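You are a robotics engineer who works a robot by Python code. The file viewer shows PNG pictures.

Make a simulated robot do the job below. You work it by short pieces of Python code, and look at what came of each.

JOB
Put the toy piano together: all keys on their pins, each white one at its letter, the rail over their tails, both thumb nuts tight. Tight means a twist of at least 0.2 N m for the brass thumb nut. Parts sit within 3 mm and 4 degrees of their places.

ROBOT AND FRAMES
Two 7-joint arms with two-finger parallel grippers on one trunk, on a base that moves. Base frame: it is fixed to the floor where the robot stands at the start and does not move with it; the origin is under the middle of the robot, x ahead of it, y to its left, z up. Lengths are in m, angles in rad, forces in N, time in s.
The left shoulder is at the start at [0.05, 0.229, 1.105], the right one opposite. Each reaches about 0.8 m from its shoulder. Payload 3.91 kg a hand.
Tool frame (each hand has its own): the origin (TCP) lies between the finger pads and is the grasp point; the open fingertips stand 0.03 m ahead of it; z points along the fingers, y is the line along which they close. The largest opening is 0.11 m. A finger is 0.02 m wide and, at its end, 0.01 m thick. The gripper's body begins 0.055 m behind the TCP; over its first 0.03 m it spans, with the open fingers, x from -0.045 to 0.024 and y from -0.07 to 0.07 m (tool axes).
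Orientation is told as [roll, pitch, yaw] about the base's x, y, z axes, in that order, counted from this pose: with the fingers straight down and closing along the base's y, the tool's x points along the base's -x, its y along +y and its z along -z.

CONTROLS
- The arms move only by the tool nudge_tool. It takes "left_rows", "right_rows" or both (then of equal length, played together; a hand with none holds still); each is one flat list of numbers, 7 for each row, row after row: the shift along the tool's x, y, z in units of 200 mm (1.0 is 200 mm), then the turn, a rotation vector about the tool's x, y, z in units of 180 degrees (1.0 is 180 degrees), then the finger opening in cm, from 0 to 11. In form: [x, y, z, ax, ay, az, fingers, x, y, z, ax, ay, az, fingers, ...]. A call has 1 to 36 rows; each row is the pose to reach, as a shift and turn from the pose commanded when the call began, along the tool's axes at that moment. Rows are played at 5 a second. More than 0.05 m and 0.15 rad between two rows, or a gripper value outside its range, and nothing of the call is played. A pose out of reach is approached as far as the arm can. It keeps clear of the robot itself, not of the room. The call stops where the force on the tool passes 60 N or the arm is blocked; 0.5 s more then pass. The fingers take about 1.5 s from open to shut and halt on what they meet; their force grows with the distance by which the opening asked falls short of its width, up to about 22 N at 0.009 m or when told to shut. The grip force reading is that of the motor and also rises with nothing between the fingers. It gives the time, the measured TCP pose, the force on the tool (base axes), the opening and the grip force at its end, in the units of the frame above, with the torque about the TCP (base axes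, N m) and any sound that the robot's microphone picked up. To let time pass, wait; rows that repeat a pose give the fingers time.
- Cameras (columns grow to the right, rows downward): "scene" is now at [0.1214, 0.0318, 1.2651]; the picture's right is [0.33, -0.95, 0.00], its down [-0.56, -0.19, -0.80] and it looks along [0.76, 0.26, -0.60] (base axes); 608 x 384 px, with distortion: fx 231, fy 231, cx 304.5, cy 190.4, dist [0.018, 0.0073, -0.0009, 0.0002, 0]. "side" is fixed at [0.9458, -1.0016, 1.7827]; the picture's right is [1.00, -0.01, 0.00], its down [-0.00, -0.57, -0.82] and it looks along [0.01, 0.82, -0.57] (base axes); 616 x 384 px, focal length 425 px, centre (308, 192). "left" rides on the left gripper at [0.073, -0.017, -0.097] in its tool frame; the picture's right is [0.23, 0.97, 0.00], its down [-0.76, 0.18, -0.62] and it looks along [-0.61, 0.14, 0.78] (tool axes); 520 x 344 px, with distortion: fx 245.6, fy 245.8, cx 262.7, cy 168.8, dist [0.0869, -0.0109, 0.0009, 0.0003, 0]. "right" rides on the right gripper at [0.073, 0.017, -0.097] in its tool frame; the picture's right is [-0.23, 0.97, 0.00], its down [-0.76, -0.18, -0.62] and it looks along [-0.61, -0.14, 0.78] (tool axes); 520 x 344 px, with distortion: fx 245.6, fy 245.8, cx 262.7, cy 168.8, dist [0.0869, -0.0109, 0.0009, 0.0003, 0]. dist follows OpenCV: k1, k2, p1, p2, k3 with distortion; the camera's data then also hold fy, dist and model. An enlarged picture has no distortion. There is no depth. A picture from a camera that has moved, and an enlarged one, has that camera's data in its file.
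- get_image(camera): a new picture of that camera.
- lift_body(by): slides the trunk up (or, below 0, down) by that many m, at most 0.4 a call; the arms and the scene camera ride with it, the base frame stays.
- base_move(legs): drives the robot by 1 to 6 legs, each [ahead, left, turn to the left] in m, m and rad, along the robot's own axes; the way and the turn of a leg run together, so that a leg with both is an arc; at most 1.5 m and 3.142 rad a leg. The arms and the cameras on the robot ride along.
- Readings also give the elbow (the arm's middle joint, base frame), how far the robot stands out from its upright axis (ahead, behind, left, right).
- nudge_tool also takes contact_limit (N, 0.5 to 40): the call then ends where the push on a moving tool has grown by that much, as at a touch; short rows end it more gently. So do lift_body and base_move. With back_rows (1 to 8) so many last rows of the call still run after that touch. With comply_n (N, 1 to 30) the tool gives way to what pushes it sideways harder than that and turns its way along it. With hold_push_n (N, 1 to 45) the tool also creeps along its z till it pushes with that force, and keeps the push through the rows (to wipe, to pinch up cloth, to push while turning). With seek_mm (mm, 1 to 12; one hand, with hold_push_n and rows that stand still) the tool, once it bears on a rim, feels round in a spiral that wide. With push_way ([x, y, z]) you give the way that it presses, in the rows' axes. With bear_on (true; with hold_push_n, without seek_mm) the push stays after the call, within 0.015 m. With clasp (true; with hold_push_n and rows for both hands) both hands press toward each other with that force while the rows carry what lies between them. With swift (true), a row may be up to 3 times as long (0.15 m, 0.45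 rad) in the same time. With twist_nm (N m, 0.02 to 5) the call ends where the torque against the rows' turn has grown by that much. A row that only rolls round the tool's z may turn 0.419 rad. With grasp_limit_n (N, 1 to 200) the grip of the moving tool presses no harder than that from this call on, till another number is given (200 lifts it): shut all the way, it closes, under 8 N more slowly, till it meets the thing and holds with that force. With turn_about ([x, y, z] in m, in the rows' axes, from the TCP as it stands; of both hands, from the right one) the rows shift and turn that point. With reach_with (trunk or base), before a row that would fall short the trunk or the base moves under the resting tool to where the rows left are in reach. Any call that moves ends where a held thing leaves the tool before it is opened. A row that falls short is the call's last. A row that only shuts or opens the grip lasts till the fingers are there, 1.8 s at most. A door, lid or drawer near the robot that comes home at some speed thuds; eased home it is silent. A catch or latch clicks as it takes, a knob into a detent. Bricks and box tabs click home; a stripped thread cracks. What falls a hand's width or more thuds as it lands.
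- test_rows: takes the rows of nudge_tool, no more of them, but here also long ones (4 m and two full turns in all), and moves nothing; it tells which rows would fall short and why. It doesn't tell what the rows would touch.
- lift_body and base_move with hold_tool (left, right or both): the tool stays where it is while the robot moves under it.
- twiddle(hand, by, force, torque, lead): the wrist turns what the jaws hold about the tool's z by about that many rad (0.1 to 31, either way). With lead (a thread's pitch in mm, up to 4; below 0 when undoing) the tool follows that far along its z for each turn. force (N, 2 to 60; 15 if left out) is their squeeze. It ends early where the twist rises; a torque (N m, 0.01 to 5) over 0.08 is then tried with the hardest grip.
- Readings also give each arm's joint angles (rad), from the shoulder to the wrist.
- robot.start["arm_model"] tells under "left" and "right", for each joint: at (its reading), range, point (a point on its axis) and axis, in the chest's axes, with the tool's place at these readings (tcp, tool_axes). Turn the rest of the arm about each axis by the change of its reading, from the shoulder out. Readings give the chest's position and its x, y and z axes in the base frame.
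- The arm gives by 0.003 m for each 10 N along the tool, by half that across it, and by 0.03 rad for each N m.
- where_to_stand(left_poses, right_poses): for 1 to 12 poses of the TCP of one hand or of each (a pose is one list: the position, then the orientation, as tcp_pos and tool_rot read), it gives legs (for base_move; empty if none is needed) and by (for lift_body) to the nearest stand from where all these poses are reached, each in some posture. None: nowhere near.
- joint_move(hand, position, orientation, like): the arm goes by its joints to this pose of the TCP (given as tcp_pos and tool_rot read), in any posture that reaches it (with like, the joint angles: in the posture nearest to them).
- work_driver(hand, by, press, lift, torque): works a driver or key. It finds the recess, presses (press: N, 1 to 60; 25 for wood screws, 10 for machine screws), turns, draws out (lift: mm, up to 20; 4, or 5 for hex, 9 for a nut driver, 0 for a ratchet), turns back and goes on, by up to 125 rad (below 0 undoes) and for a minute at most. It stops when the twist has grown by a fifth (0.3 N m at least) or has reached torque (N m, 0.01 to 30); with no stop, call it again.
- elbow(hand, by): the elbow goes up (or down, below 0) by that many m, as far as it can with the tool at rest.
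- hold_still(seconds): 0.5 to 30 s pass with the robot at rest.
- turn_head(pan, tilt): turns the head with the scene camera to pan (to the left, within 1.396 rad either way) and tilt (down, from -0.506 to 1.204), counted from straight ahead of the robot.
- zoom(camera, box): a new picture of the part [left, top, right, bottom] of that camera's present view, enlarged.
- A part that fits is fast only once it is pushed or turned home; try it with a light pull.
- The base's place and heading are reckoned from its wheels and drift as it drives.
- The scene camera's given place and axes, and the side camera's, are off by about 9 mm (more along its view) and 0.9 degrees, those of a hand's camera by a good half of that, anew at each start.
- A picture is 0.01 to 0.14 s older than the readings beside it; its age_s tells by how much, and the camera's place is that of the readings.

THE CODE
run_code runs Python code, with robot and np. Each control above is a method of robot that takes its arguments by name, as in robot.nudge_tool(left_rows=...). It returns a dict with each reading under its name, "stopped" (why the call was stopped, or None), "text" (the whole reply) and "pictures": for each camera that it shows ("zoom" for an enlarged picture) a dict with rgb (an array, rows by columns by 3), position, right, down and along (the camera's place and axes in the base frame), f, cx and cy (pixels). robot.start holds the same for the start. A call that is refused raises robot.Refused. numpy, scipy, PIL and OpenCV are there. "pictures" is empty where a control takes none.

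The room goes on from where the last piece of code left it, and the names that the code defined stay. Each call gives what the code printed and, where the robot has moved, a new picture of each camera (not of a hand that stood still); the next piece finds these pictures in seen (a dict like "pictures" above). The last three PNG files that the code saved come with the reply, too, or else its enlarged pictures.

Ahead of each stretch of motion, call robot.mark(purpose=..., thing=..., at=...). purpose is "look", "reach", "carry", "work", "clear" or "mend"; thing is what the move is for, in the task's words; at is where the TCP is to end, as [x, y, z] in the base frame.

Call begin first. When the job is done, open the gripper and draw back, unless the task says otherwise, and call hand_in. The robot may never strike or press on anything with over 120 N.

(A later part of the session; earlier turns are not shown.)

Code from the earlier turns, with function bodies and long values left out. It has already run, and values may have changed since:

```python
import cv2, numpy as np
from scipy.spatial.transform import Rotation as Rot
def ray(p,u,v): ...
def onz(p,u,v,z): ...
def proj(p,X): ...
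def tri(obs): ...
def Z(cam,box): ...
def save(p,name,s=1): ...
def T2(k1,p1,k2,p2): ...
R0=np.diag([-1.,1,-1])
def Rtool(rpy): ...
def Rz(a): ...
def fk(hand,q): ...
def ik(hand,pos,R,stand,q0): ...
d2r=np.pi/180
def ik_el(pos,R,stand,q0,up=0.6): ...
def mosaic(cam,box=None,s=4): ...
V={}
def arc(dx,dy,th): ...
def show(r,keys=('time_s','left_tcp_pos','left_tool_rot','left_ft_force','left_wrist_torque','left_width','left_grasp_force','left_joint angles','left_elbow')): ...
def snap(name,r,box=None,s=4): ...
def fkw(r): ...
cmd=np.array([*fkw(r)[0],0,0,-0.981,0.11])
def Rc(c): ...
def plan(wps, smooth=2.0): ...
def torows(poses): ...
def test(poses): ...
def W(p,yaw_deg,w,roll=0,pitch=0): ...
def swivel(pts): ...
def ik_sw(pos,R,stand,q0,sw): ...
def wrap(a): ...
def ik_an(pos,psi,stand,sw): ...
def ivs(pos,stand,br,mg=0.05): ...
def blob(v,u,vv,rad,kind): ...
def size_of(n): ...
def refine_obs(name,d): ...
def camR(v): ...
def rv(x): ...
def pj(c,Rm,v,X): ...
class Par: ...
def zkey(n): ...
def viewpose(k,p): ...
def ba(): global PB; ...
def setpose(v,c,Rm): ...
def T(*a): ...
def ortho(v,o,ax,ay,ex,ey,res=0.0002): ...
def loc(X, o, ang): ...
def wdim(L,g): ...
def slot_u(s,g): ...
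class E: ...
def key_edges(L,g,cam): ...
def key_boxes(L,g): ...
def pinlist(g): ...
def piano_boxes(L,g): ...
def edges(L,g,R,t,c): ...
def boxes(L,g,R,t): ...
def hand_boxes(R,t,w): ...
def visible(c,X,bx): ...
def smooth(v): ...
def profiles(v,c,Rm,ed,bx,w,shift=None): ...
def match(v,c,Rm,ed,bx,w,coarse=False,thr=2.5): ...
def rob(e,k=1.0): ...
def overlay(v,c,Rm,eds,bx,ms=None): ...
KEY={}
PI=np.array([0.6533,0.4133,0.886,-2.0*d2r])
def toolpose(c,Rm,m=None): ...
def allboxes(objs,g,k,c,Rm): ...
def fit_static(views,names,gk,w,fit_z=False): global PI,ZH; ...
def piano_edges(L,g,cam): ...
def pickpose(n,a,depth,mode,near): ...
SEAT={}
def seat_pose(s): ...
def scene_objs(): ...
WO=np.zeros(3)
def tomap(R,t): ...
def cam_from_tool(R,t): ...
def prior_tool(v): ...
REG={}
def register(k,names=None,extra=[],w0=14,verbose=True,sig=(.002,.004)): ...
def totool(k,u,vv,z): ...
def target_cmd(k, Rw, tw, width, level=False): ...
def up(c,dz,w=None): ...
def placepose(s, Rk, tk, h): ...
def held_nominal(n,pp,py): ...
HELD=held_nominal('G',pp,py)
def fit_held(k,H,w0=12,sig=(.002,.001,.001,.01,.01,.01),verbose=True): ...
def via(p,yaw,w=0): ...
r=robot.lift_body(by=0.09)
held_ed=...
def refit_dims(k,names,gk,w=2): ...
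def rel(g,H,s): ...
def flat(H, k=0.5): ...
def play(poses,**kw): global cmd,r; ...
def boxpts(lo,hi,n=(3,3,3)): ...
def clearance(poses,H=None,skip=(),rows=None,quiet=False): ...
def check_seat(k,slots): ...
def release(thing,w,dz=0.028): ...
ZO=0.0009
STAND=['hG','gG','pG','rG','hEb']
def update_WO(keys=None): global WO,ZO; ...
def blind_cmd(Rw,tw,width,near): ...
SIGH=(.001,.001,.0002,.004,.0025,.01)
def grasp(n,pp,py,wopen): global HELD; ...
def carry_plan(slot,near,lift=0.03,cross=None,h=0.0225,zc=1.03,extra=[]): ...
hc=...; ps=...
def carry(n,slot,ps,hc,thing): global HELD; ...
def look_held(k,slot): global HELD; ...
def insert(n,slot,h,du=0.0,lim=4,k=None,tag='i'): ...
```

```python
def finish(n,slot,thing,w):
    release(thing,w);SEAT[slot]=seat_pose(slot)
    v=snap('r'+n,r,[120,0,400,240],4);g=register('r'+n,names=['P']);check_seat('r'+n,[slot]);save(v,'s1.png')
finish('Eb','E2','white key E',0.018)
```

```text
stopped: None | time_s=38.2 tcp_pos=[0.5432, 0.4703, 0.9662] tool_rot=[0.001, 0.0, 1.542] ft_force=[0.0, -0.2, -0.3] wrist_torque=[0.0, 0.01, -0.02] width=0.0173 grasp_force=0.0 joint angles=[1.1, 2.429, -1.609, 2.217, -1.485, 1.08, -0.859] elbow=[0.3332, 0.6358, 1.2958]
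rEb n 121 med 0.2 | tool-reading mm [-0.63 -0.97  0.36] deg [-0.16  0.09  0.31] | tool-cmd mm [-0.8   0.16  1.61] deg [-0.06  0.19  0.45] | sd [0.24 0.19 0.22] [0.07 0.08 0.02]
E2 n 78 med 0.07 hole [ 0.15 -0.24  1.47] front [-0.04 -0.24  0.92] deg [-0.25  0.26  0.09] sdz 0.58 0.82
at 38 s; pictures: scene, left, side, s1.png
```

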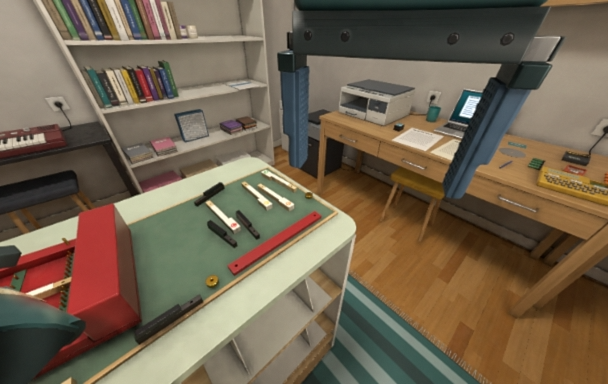

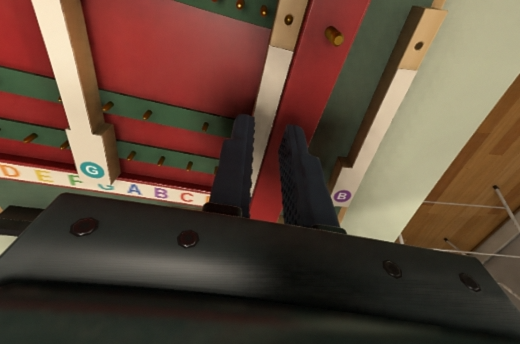

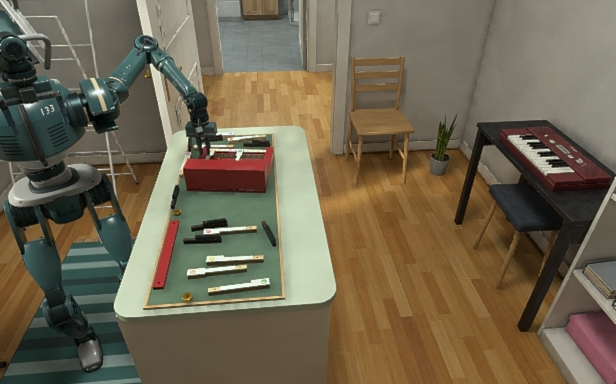

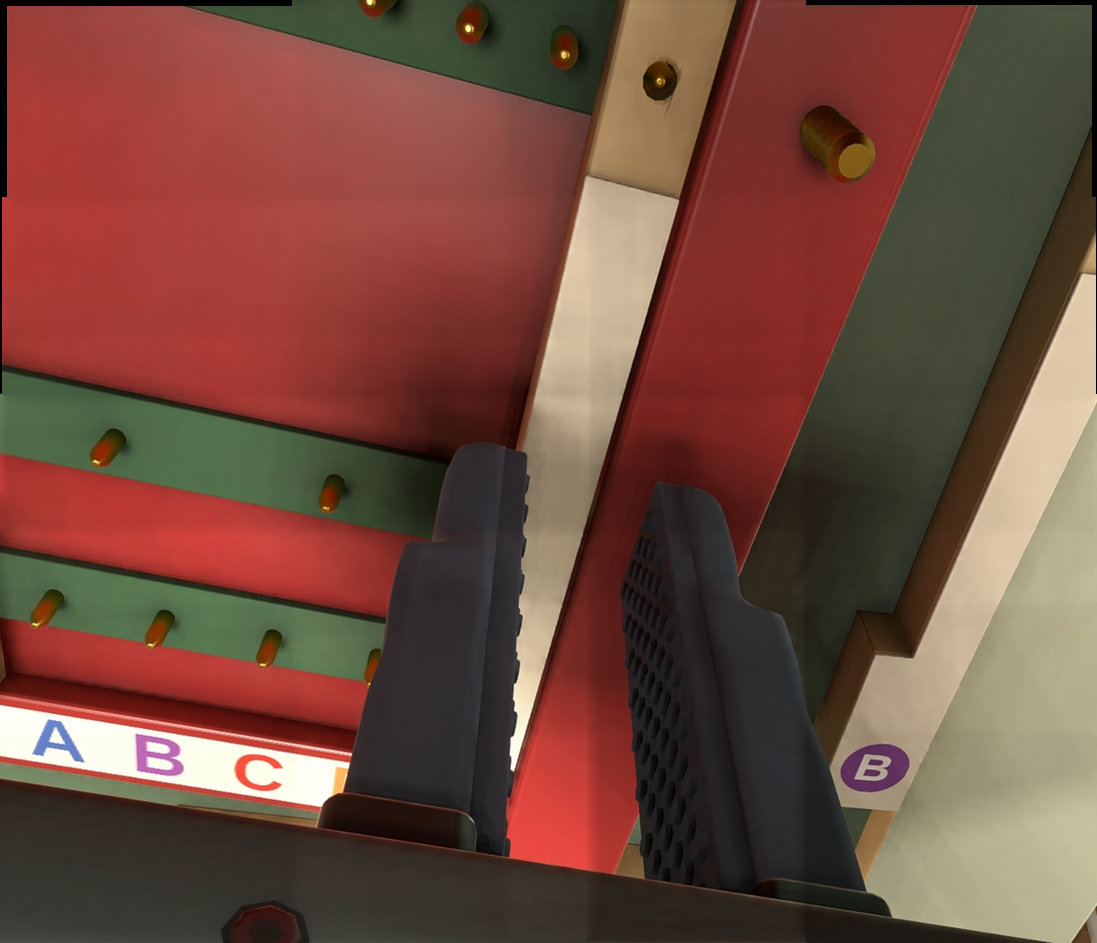

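```python
STAND+=['pEb'];update_WO()
def trial(n,a,mode,near,slot,near2,start=None):
    pp,py=pickpose(n,a,5,mode,near);H=held_nominal(n,pp,py)
    hc=blind_cmd(*placepose(slot,H[1],H[2],0.0225),0.02,near2);gc=blind_cmd(Rtool([0,0,py*d2r]),pp,0.02,py)
    ps=[]
    def seg(a,b):
        m=int(np.ceil(max(abs(b[5]-a[5])/1.0,1e-3)));return [a+(b-a)*(i+1)/m for i in range(m)]
    z=0.11 if pp[1]<0.3 else 0.05
    pts=[cmd,up(gc,z),gc,up(gc,z),up(hc,z-0.03),up(hc,-0.02)]
    for a_,b_ in zip(pts[:-1],pts[1:]): ps+=seg(a_,b_)
    print(n,mode,round(py),end=' ');test(np.array(ps))
trial('Db',55,'T',180,'D2',90);trial('Cb',55,'T',180,'C2',90);trial('B',55,'T',90,'B1',90)
trial('A',55,'T',0,'A1',90);trial('A',55,'H',180,'A1',270)
trial('k5',50,'T',0,'D#2',90);trial('k5',50,'H',180,'D#2',270);trial('k6',50,'T',0,'C#2',90);trial('k6',50,'H',180,'C#2',270);trial('k7',50,'H',90,'A#1',270);trial('k7',50,'T',270,'A#1',90);trial('k4',50,'T',90,'G#1',90)
z=Z('side',[165,120,267,184]);save(z,'s1.png',2)
```

```text
WO [-0.001   0.0033 -0.0044] ZO 0.0009 res 0.87
Db T 182 7 rows: every row is in reach
Cb T 192 7 rows: every row is in reach
B T 94 5 rows: left hand would fall short: row 1, 3 (row 1: joint 2 at its end (1 is at the shoulder); short by 0.021 m and 0.017 rad; another posture of the arm reaches the last pose; with reach_with the robot looks for a place from which the rows are in reach)
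A T 5 7 rows: left hand would fall short: row 2, 3, 4, 5 (row 2: joint 2, 7 at its end (1 is at the shoulder); short by 0.052 m and 0.279 rad; another posture of the arm reaches the last pose; with reach_with the robot looks for a place from which the rows are in reach)
A H 185 7 rows: every row is in reach
k5 T -1 7 rows: left hand would fall short: row 2, 3, 4, 5 (row 2: joint 7 at its end (1 is at the shoulder); short by 0.027 m and 0.14 rad; another posture of the arm reaches the last pose; with reach_with the robot looks for a place from which the rows are in reach)
k5 H 179 7 rows: every row is in reach
k6 T 12 7 rows: left hand would fall short: row 2, 3, 4, 5 (row 2: joint 2, 7 at its end (1 is at the shoulder); short by 0.031 m and 0.175 rad; another posture of the arm reaches the last pose; with reach_with the robot looks for a place from which the rows are in reach)
k6 H 192 7 rows: every row is in reach
k7 H 101 7 rows: every row is in reach
k7 T 281 11 rows: every row is in reach
k4 T 95 5 rows: left hand would fall short: row 2, 3 (row 2: joint 4 at its end (1 is at the shoulder); short by 0.098 m and 0.0 rad; another posture of the arm reaches the last pose; with reach_with the robot looks for a place from which the rows are in reach)
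at 38 s; pictures: scene, side, s1.png
```

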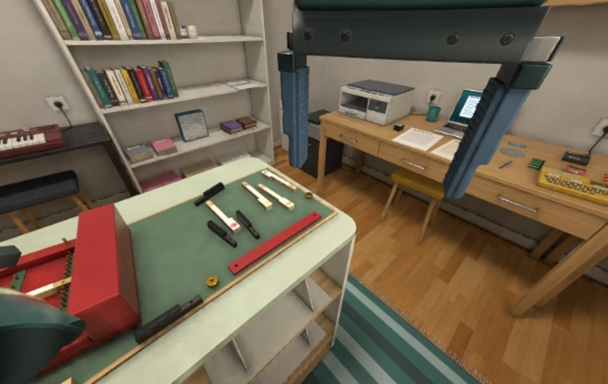

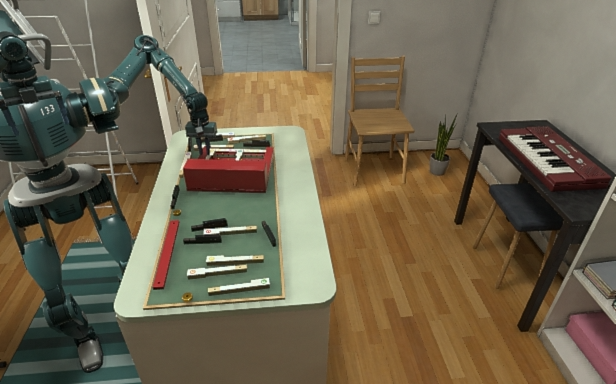

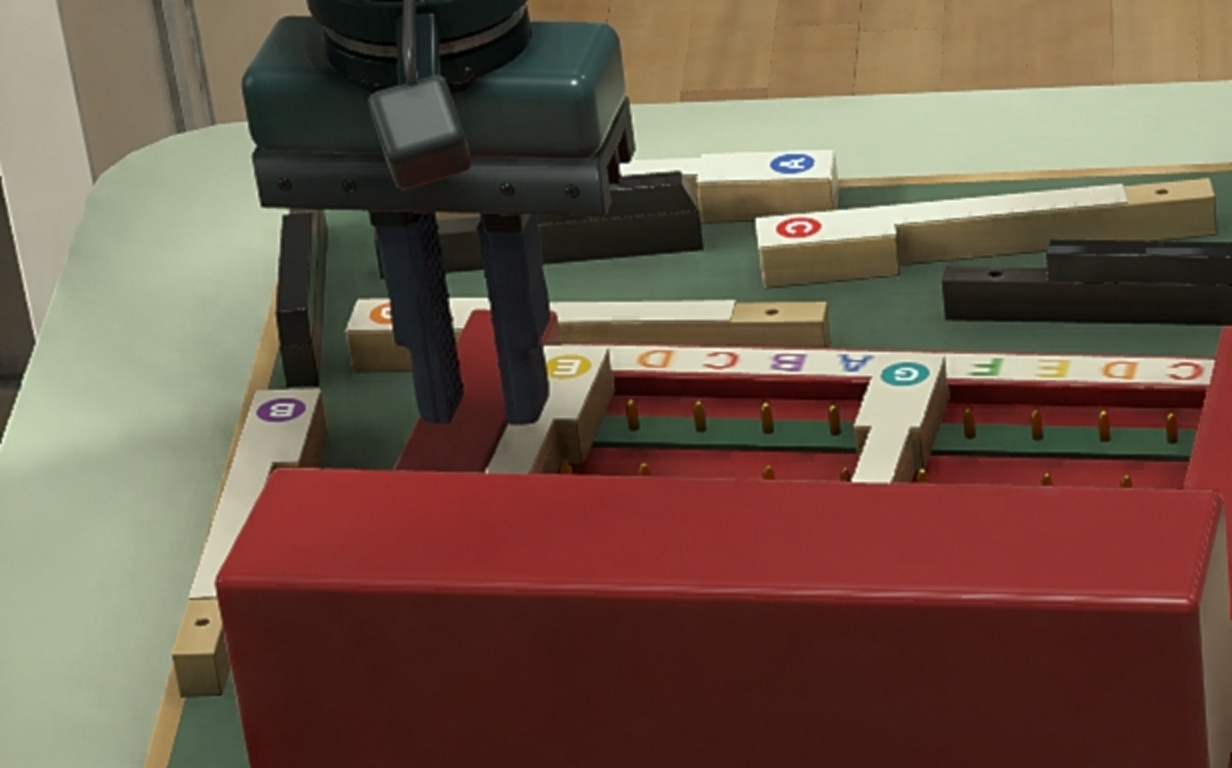

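```python
def reach_plan(n,a,depth,mode,near,wopen=0.024,hover=0.035,zc=1.025):
    pp,py=pickpose(n,a,depth,mode,near);hv=blind_cmd(Rtool([0,0,py*d2r]),pp+[0,0,hover],wopen,py);c=cmd
    if (c[1]>0.38)!=(hv[1]>0.38) and hv[1]<0.3:
        f1=np.clip((c[1]-0.44)/(c[1]-hv[1]),0.03,1);f2=np.clip((c[1]-0.24)/(c[1]-hv[1]),0,0.9)
        m1=c+(hv-c)*f1;m1[2]=zc;m2=c+(hv-c)*f2;m2[2]=zc+0.005
        wps=[(m1,0.035),(m2,0.042),(hv,0.042)]
    else:
        m1=c+(hv-c)*.25;m1[2]=max(c[2],hv[2])+0.012;m2=c+(hv-c)*.8;m2[2]=m1[2]
        wps=[(m1,0.04),(m2,0.04),(hv,0.03)]
    return plan(wps,2.5),pp,py
def reach(n,ps,pp,thing,mincl=0.010):
    cl=clearance(ps);t=test(ps)
    if 'every row' not in t['text'] or min(cl)[0]<mincl: print('NOT PLAYED');return False
    robot.mark(purpose='reach',thing=thing,at=[float(x) for x in pp])
    play(ps)
    if r['stopped']: return False
    v=snap('h'+n,r,[60,0,460,260],4);g=register('h'+n);save(overlay(v,g['c'],g['Rm'],g['eds'],g['bx']),'s2.png');return True
ps,pp,py=reach_plan('Db',55,5.0,'T',180)
if reach('Db',ps,pp,'white key D'):
    if grasp('Db',pp,py,0.022):
        ps,hc=carry_plan('D2',90);cl=clearance(ps,HELD,skip=['Db']);t=test(ps)
```

```text
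1:30 2:32 3:34 4:38 5:41 6:42 7:42 8:42 9:42 10:42 11:39 12:32 13:21 14:16 15:16
15 rows: every row is in reach
stopped: None | time_s=41.8 tcp_pos=[0.5507, 0.6256, 0.9443] tool_rot=[0.0, 0.0, -3.099] ft_force=[-0.3, -0.5, -0.2] wrist_torque=[0.01, -0.01, -0.01] width=0.0237 grasp_force=0.1 joint angles=[0.995, 2.503, -1.862, 1.822, -1.187, 0.874, 0.133] elbow=[0.3143, 0.6282, 1.321]
hDb n 433 med 0.34 | tool-reading mm [ 0.93 -1.07 -0.87] deg [-0.02  0.14  0.29] | tool-cmd mm [ 0.29 -0.16 -0.8 ] deg [0.   0.23 0.41] | sd [0.05 0.04 0.03] [0.01 0.02 0.01]
1:13finger-P 2:13finger-P 3:7finger-P 4:6finger-P
stopped: None | time_s=43.5 tcp_pos=[0.5509, 0.6264, 0.9115] tool_rot=[0.004, 0.002, -3.104] ft_force=[-0.1, -0.3, 0.7] wrist_torque=[-0.04, 0.02, 0.0] width=0.0126 grasp_force=21.8 joint angles=[1.031, 2.443, -1.953, 1.794, -1.216, 0.794, 0.138] elbow=[0.3291, 0.6304, 1.3084]
gDb n 169 med 0.47 | tool-reading mm [ 0.54 -0.75 -0.23] deg [-0.33 -0.06  0.29] | tool-cmd mm [0.31 0.82 0.02] deg [-0.55  0.04  0.44] | sd [0.06 0.08 0.04] [0.02 0.03 0.01]
from scene [54.85  0.75 27.05]
held n 77 med 0.11 shift mm [ 0.27 -0.84 -0.  ] deg [-0.05  0.05  0.24] sd [0.05 0.03 0.13] [0.14 0.11 0.04]
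held hole [55.12  0.14 27.  ] grip depth 4.18
1:1held-mat 2:8held-mat 3:13held-k7 4:15 5:20 6:28 7:32 8:32 9:32 10:31 11:31 12:31 13:30 14:30 15:26 16:17 17:8held-E2 18:4held-E2
18 rows: every row is in reach
at 44 s; pictures: scene, left, side, s2.png, s1.png
```

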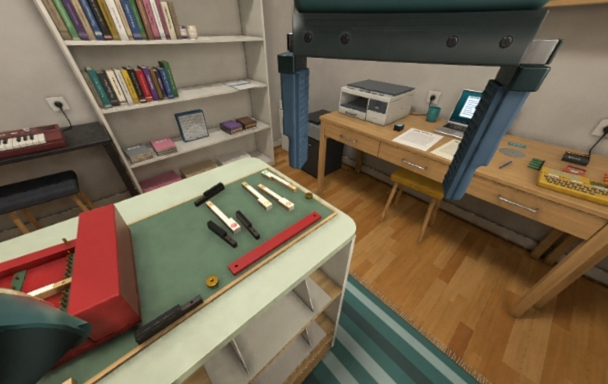

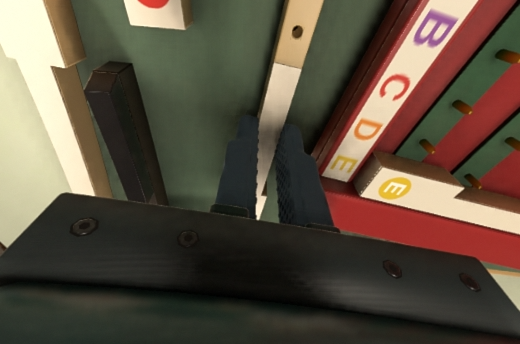

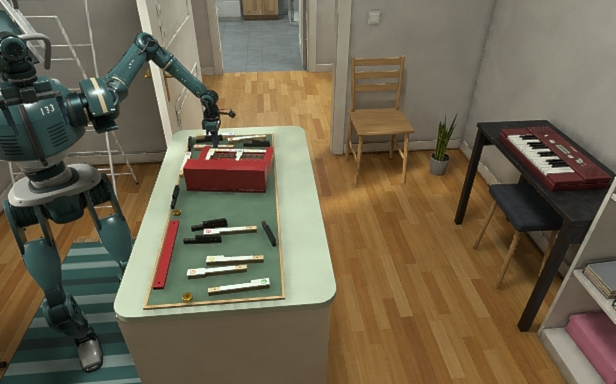

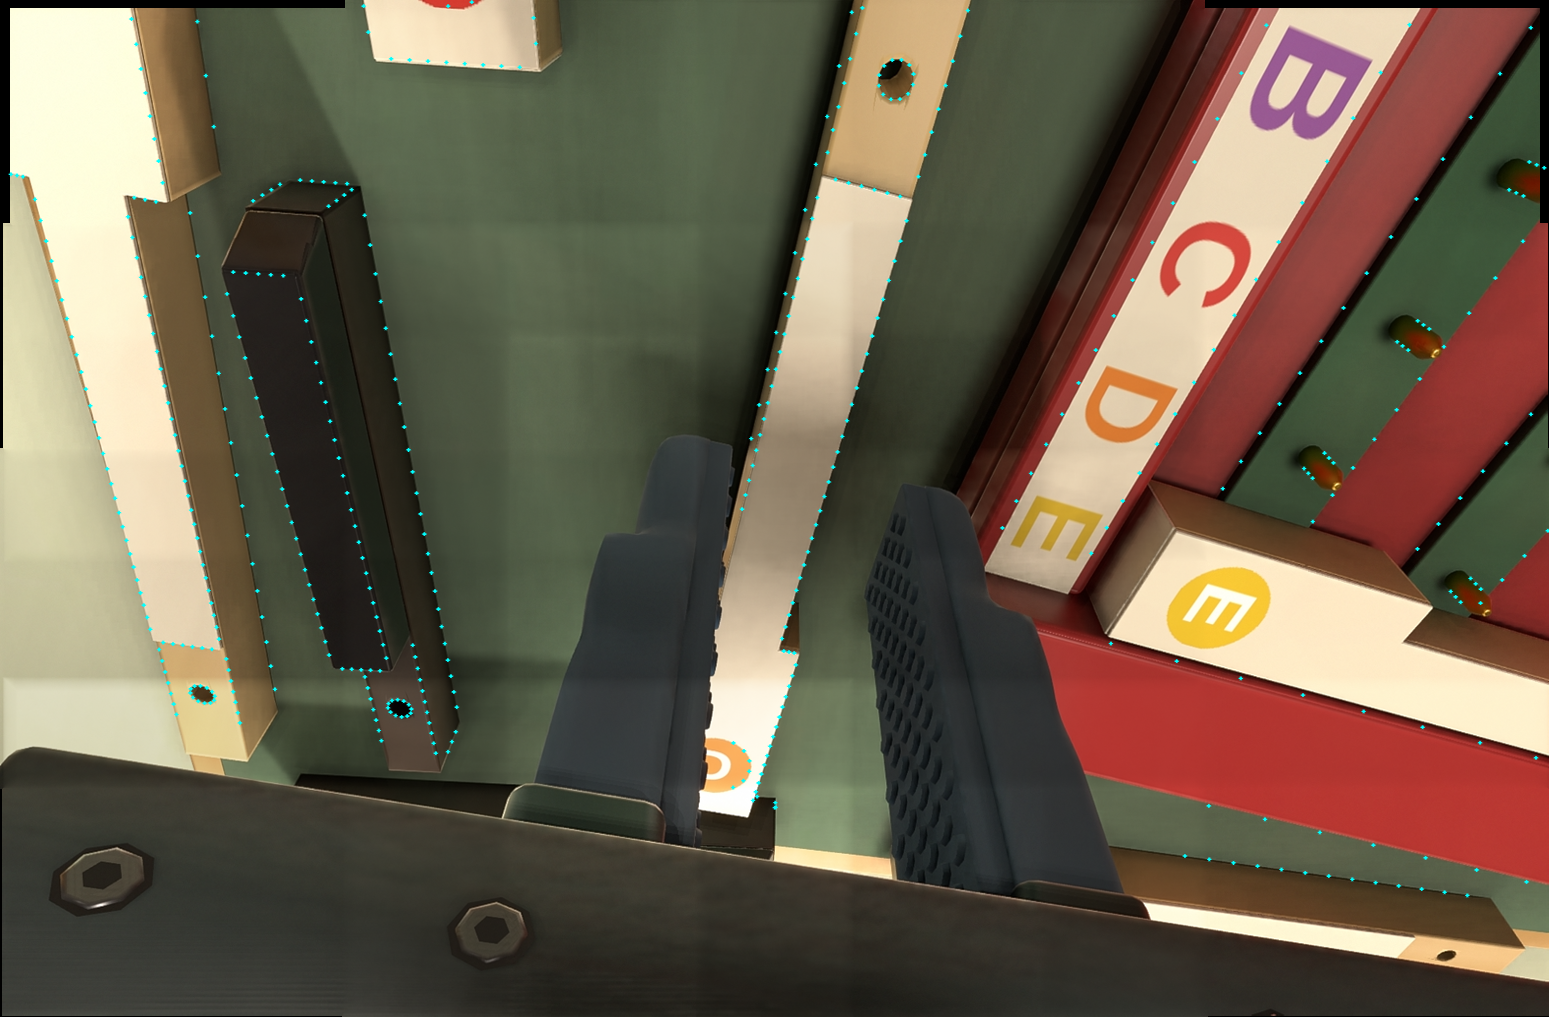

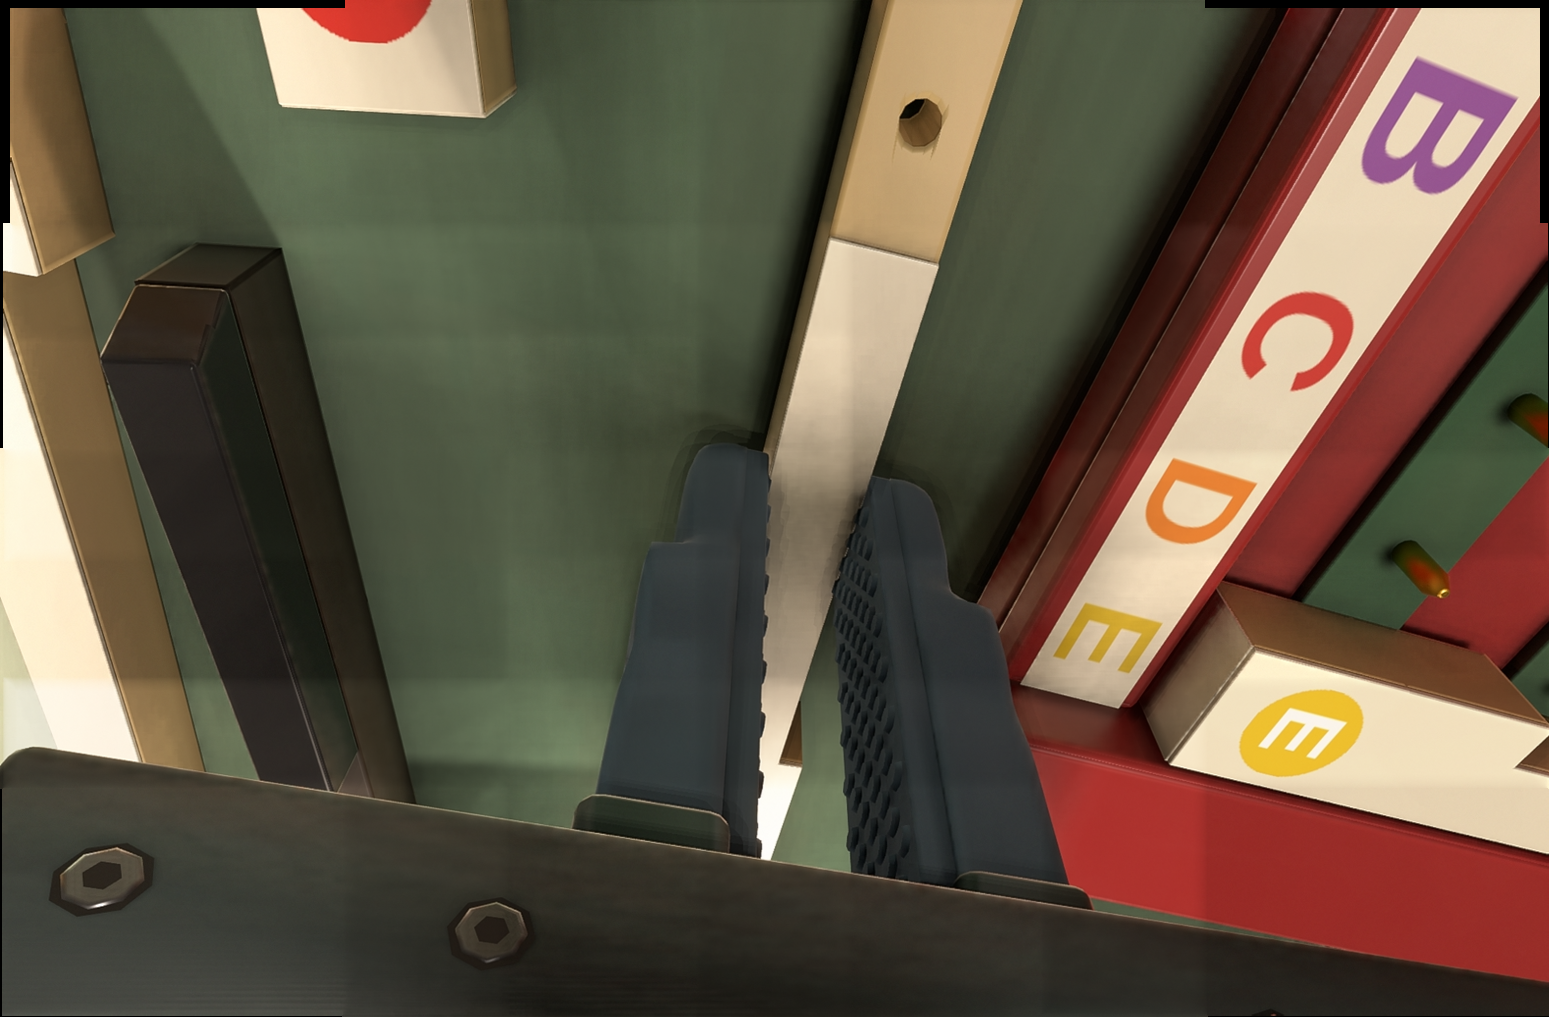

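```python
STAND+=['hDb','gDb'];update_WO()
YO=0.0
def update_YO():
    global YO
    YO=float(np.mean([wrap(Rot.from_matrix(REG[k]['R']@Rc(V[k]['cmd']).T).as_rotvec()[2]-WO[2]) for k in STAND[-6:]]))
update_YO();print(YO/d2r)
def blind_cmd(Rw,tw,width,near):
    Rb=Rz(-WO[2]);p=Rb@(tw-[WO[0],WO[1],ZO]);a,b,y=Rot.from_matrix(Rz(-YO)@Rb@Rw@R0.T).as_euler('XYZ')
    return np.array([*p,a,b,near*d2r+wrap(y-near*d2r),width])
ps,hc=carry_plan('D2',90)
g=carry('Db','D2',ps,hc,'white key D')
```

```text
WO [-0.001   0.0034 -0.0044] ZO 0.0006 res 0.95
0.29921692794619836
stopped: None | time_s=47.5 tcp_pos=[0.5698, 0.4695, 0.9515] tool_rot=[0.011, 0.004, 1.537] ft_force=[0.5, 0.1, -0.8] wrist_torque=[0.03, 0.0, -0.01] width=0.0125 grasp_force=21.6 joint angles=[1.011, 2.325, -1.6, 2.101, -1.433, 1.007, -0.895] elbow=[0.3675, 0.6236, 1.3013]
held n 75 med 0.16 shift mm [ 0.06  0.   -0.05] deg [-0.03  0.08 -0.05] sd [0.05 0.04 0.14] [0.14 0.11 0.04]
pDb n 123 med 0.22 | tool-reading mm [ 0.24 -1.03  0.26] deg [-0.02  0.05  0.36] | tool-cmd mm [-0.13 -0.27 -0.11] deg [-0.1   0.2   0.16] | sd [0.14 0.18 0.19] [0.07 0.05 0.01]
key vs seat: hole mm [-0.29 -0.39 22.  ] front pin [-0.11 -0.39 21.59] deg [-0.19  0.23 -0.09]
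at 48 s; pictures: scene, left, side, s1.png
```

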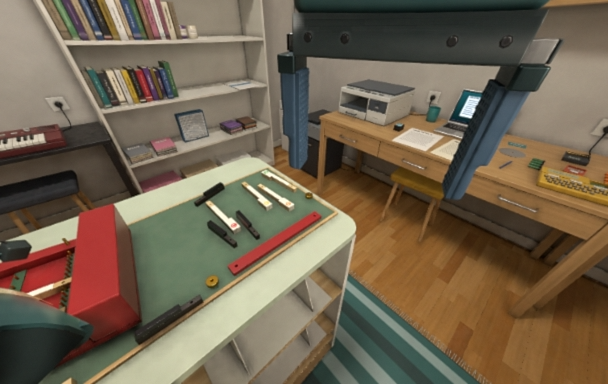

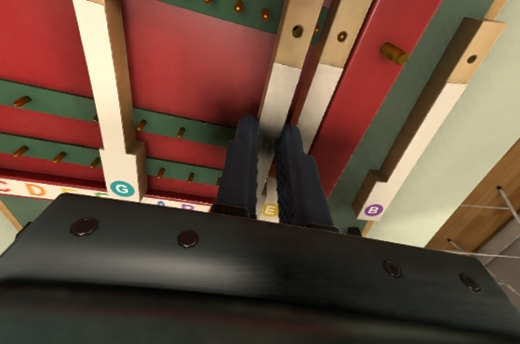

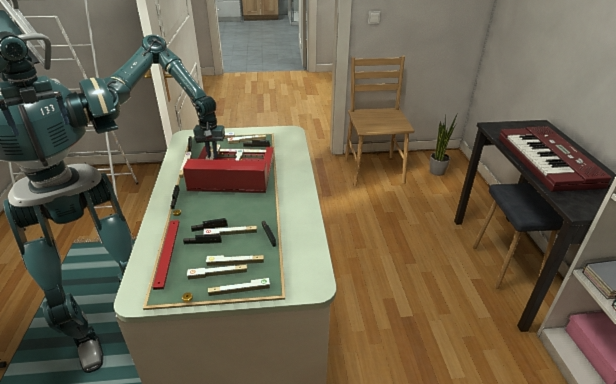

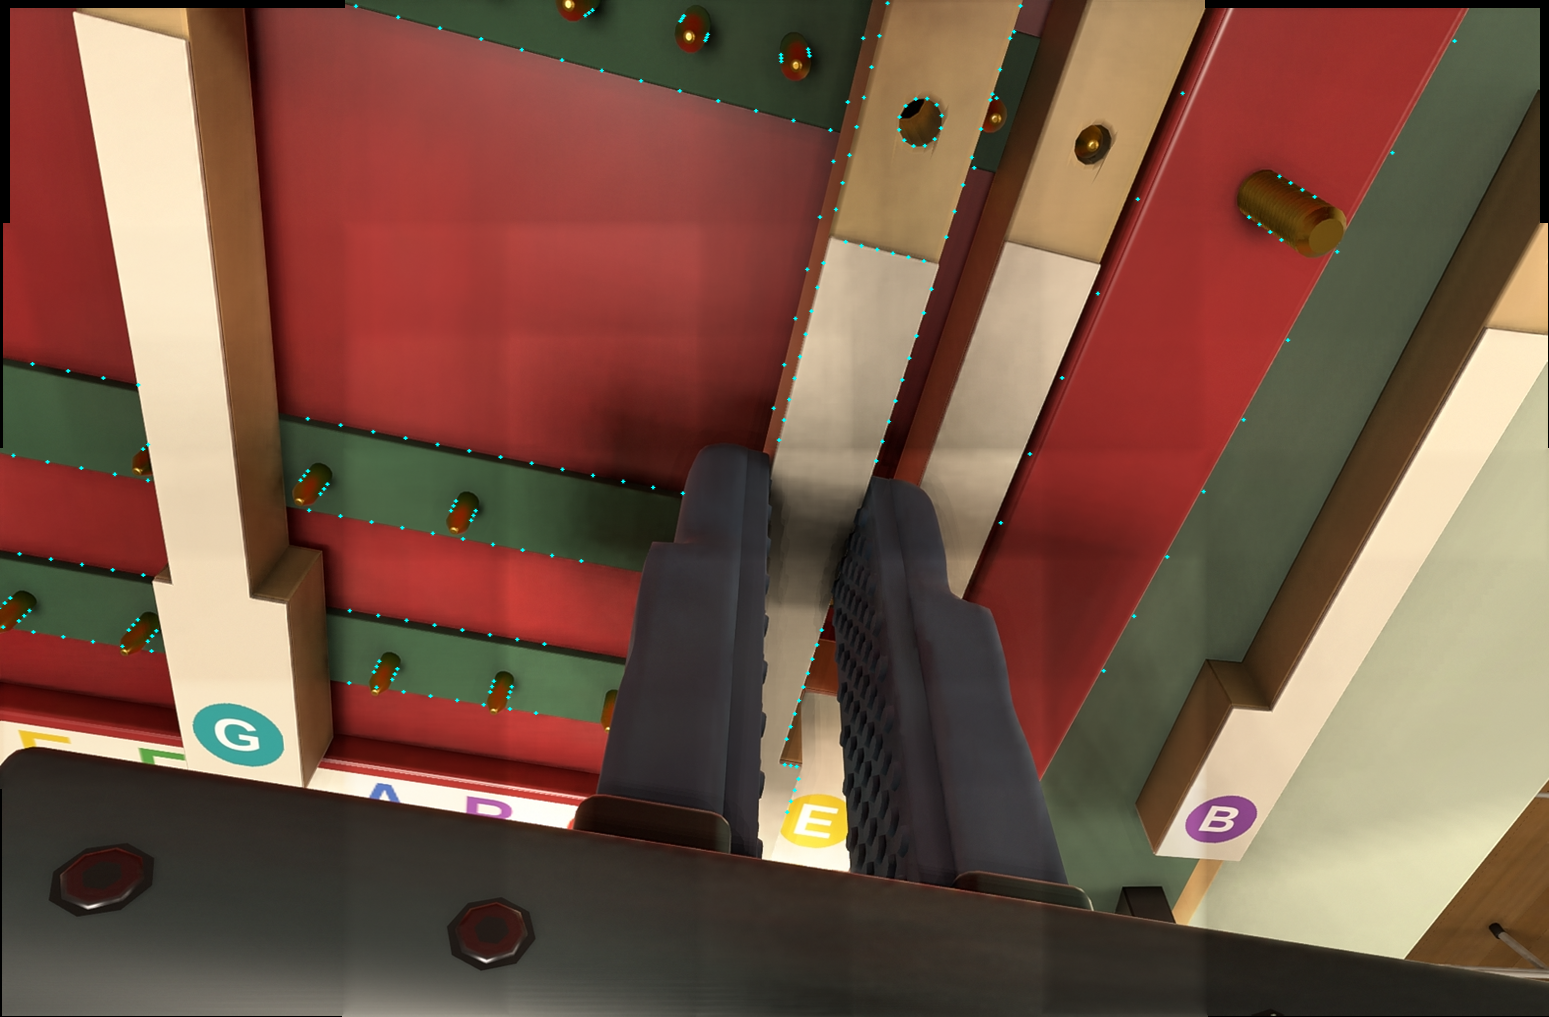

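```python
g=insert('Db','D2',0.0008,du=0.00015)
```

```text
stopped: None | time_s=49.3 tcp_pos=[0.5712, 0.471, 0.9322] tool_rot=[0.005, -0.004, 1.538] ft_force=[-0.3, 1.1, -1.2] wrist_torque=[0.01, -0.01, -0.02] width=0.0125 grasp_force=22.0 joint angles=[1.002, 2.285, -1.656, 2.087, -1.48, 0.948, -0.866] elbow=[0.3776, 0.6187, 1.2958]
held n 77 med 0.1 shift mm [ 0.01 -0.   -0.02] deg [-0.09  0.05 -0.01] sd [0.05 0.03 0.14] [0.17 0.11 0.04]
iDb n 106 med 0.27 | tool-reading mm [-0.9  -2.05  0.62] deg [0.05 0.1  0.33] | tool-cmd mm [-0.01 -0.39  0.49] deg [0.24 0.17 0.07] | sd [0.14 0.17 0.19] [0.08 0.05 0.01]
key vs seat: hole mm [0.2  0.04 1.15] front pin [0.39 0.04 1.79] deg [ 0.29  0.08 -0.09]
at 49 s; pictures: scene, left, side, s1.png
```

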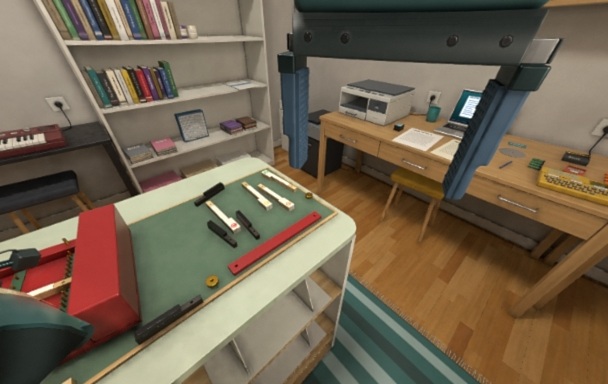

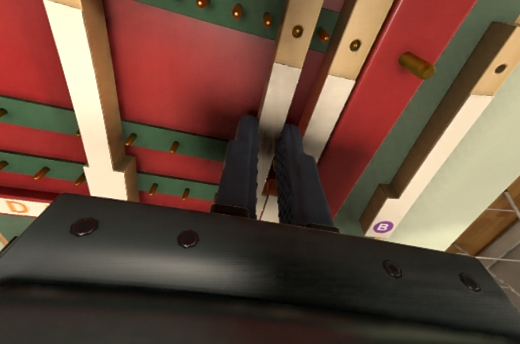

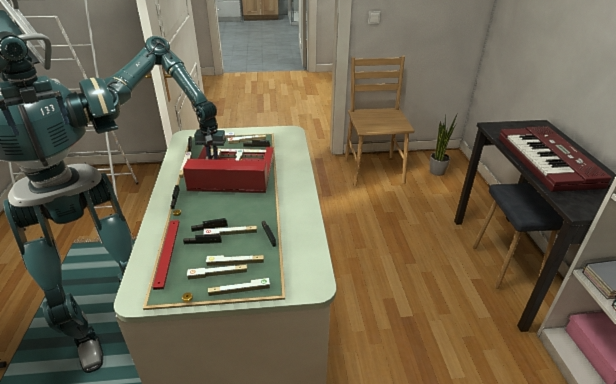

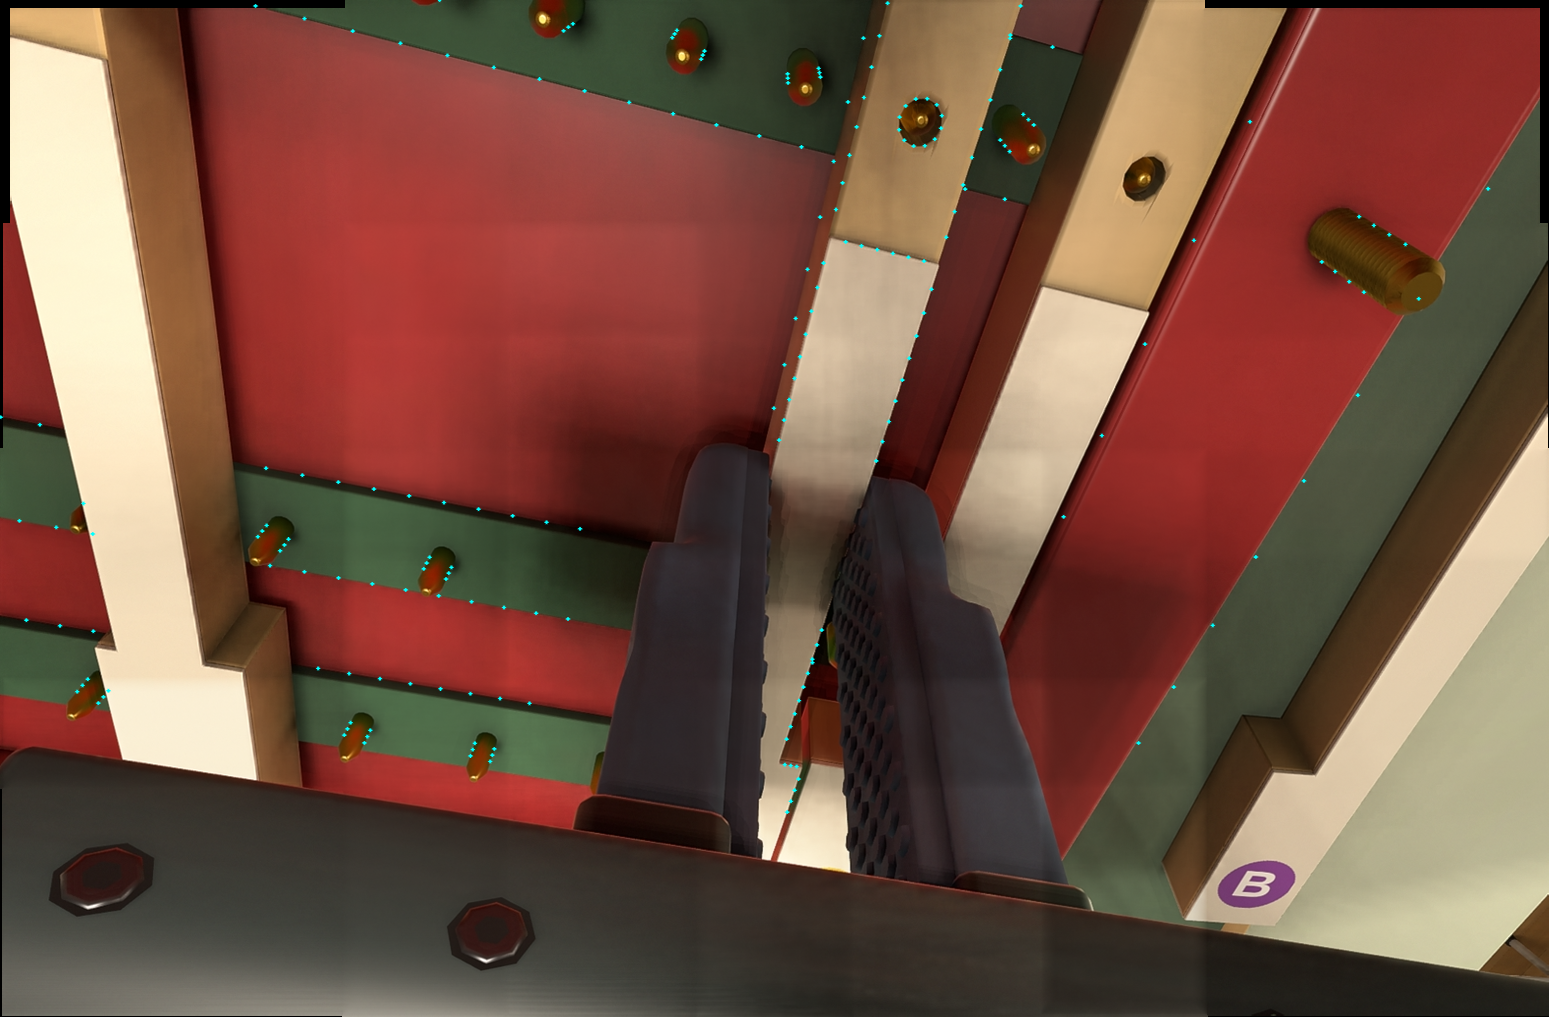

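```python
finish('Db','D2','white key D',0.0165);check_seat('rDb',['E2','G1'])
ps,pp,py=reach_plan('Cb',55,5.0,'T',180)
if reach('Cb',ps,pp,'white key C'):
    if grasp('Cb',pp,py,0.022):
        ps,hc=carry_plan('C2',90);cl=clearance(ps,HELD,skip=['Cb']);t=test(ps)
```

```text
stopped: None | time_s=50.5 tcp_pos=[0.5702, 0.4712, 0.959] tool_rot=[0.005, -0.004, 1.538] ft_force=[-0.3, 0.2, -0.3] wrist_torque=[0.01, 0.06, 0.02] width=0.0167 grasp_force=0.1 joint angles=[0.993, 2.34, -1.573, 2.112, -1.422, 1.016, -0.895] elbow=[0.3635, 0.6182, 1.3069]
rDb n 118 med 0.25 | tool-reading mm [-0.02 -1.06  1.08] deg [-0.18  0.16  0.32] | tool-cmd mm [-0.71 -0.37  0.81] deg [-0.04  0.22  0.1 ] | sd [0.26 0.18 0.17] [0.07 0.09 0.02]
D2 n 85 med 0.1 hole [0.23 0.18 1.75] front [0.4  0.17 0.53] deg [-0.55  0.25 -0.08] sdz 0.53 0.25
E2 n 94 med 0.19 hole [-0.39 -0.15  1.19] front [-0.39 -0.15  1.03] deg [-0.07  0.92 -0.  ] sdz 0.5 0.21
G1 n 35 med 0.09 hole [-0.08  0.09  0.21] front [0.2  0.09 0.85] deg [ 0.29  0.15 -0.13] sdz 0.75 0.29
1:25 2:26 3:29 4:32 5:35 6:37 7:38 8:41 9:48 10:49 11:53 12:53 13:43 14:33 15:32 16:30
16 rows: every row is in reach
stopped: None | time_s=54.3 tcp_pos=[0.6853, 0.7112, 0.9459] tool_rot=[0.004, 0.001, -2.924] ft_force=[-0.6, -0.3, -0.5] wrist_torque=[0.0, 0.03, 0.0] width=0.0239 grasp_force=0.0 joint angles=[1.127, 2.079, -1.913, 0.955, -0.92, 1.141, -0.112] elbow=[0.425, 0.6073, 1.2507]
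hCb n 281 med 0.25 | tool-reading mm [ 0.07 -0.18 -0.54] deg [0.03 0.3  0.2 ] | tool-cmd mm [ 0.52 -0.14 -0.09] deg [-0.13  0.17  0.35] | sd [0.1  0.06 0.08] [0.02 0.03 0.01]
1:32 2:27 3:17 4:13finger-mat
stopped: None | time_s=55.9 tcp_pos=[0.6841, 0.7124, 0.9113] tool_rot=[0.002, 0.001, -2.925] ft_force=[-0.3, 0.1, 0.2] wrist_torque=[0.01, 0.0, 0.0] width=0.0136 grasp_force=21.8 joint angles=[1.215, 2.028, -2.056, 0.916, -0.885, 1.077, -0.136] elbow=[0.4333, 0.6057, 1.2319]
gCb n 85 med 0.42 | tool-reading mm [ 0.33 -0.62 -1.39] deg [0.07 0.01 0.08] | tool-cmd mm [ 0.67  0.29 -0.63] deg [-0.23  0.07  0.25] | sd [0.27 0.11 0.2 ] [0.05 0.08 0.06]
from scene [54.73  0.23 25.58]
held n 76 med 0.1 shift mm [ 0.26 -0.47 -0.01] deg [0.03 0.08 0.18] sd [0.05 0.03 0.13] [0.14 0.11 0.04]
held hole [54.99 -0.07 25.49] grip depth 5.55
1:2held-mat 2:8held-mat 3:21 4:27 5:28 6:35 7:41 8:45 9:33 10:32 11:32 12:31 13:31 14:30 15:30 16:27 17:18 18:9held-D2 19:5held-D2
19 rows: every row is in reach
at 56 s; pictures: scene, left, side, s2.png, s1.png
```

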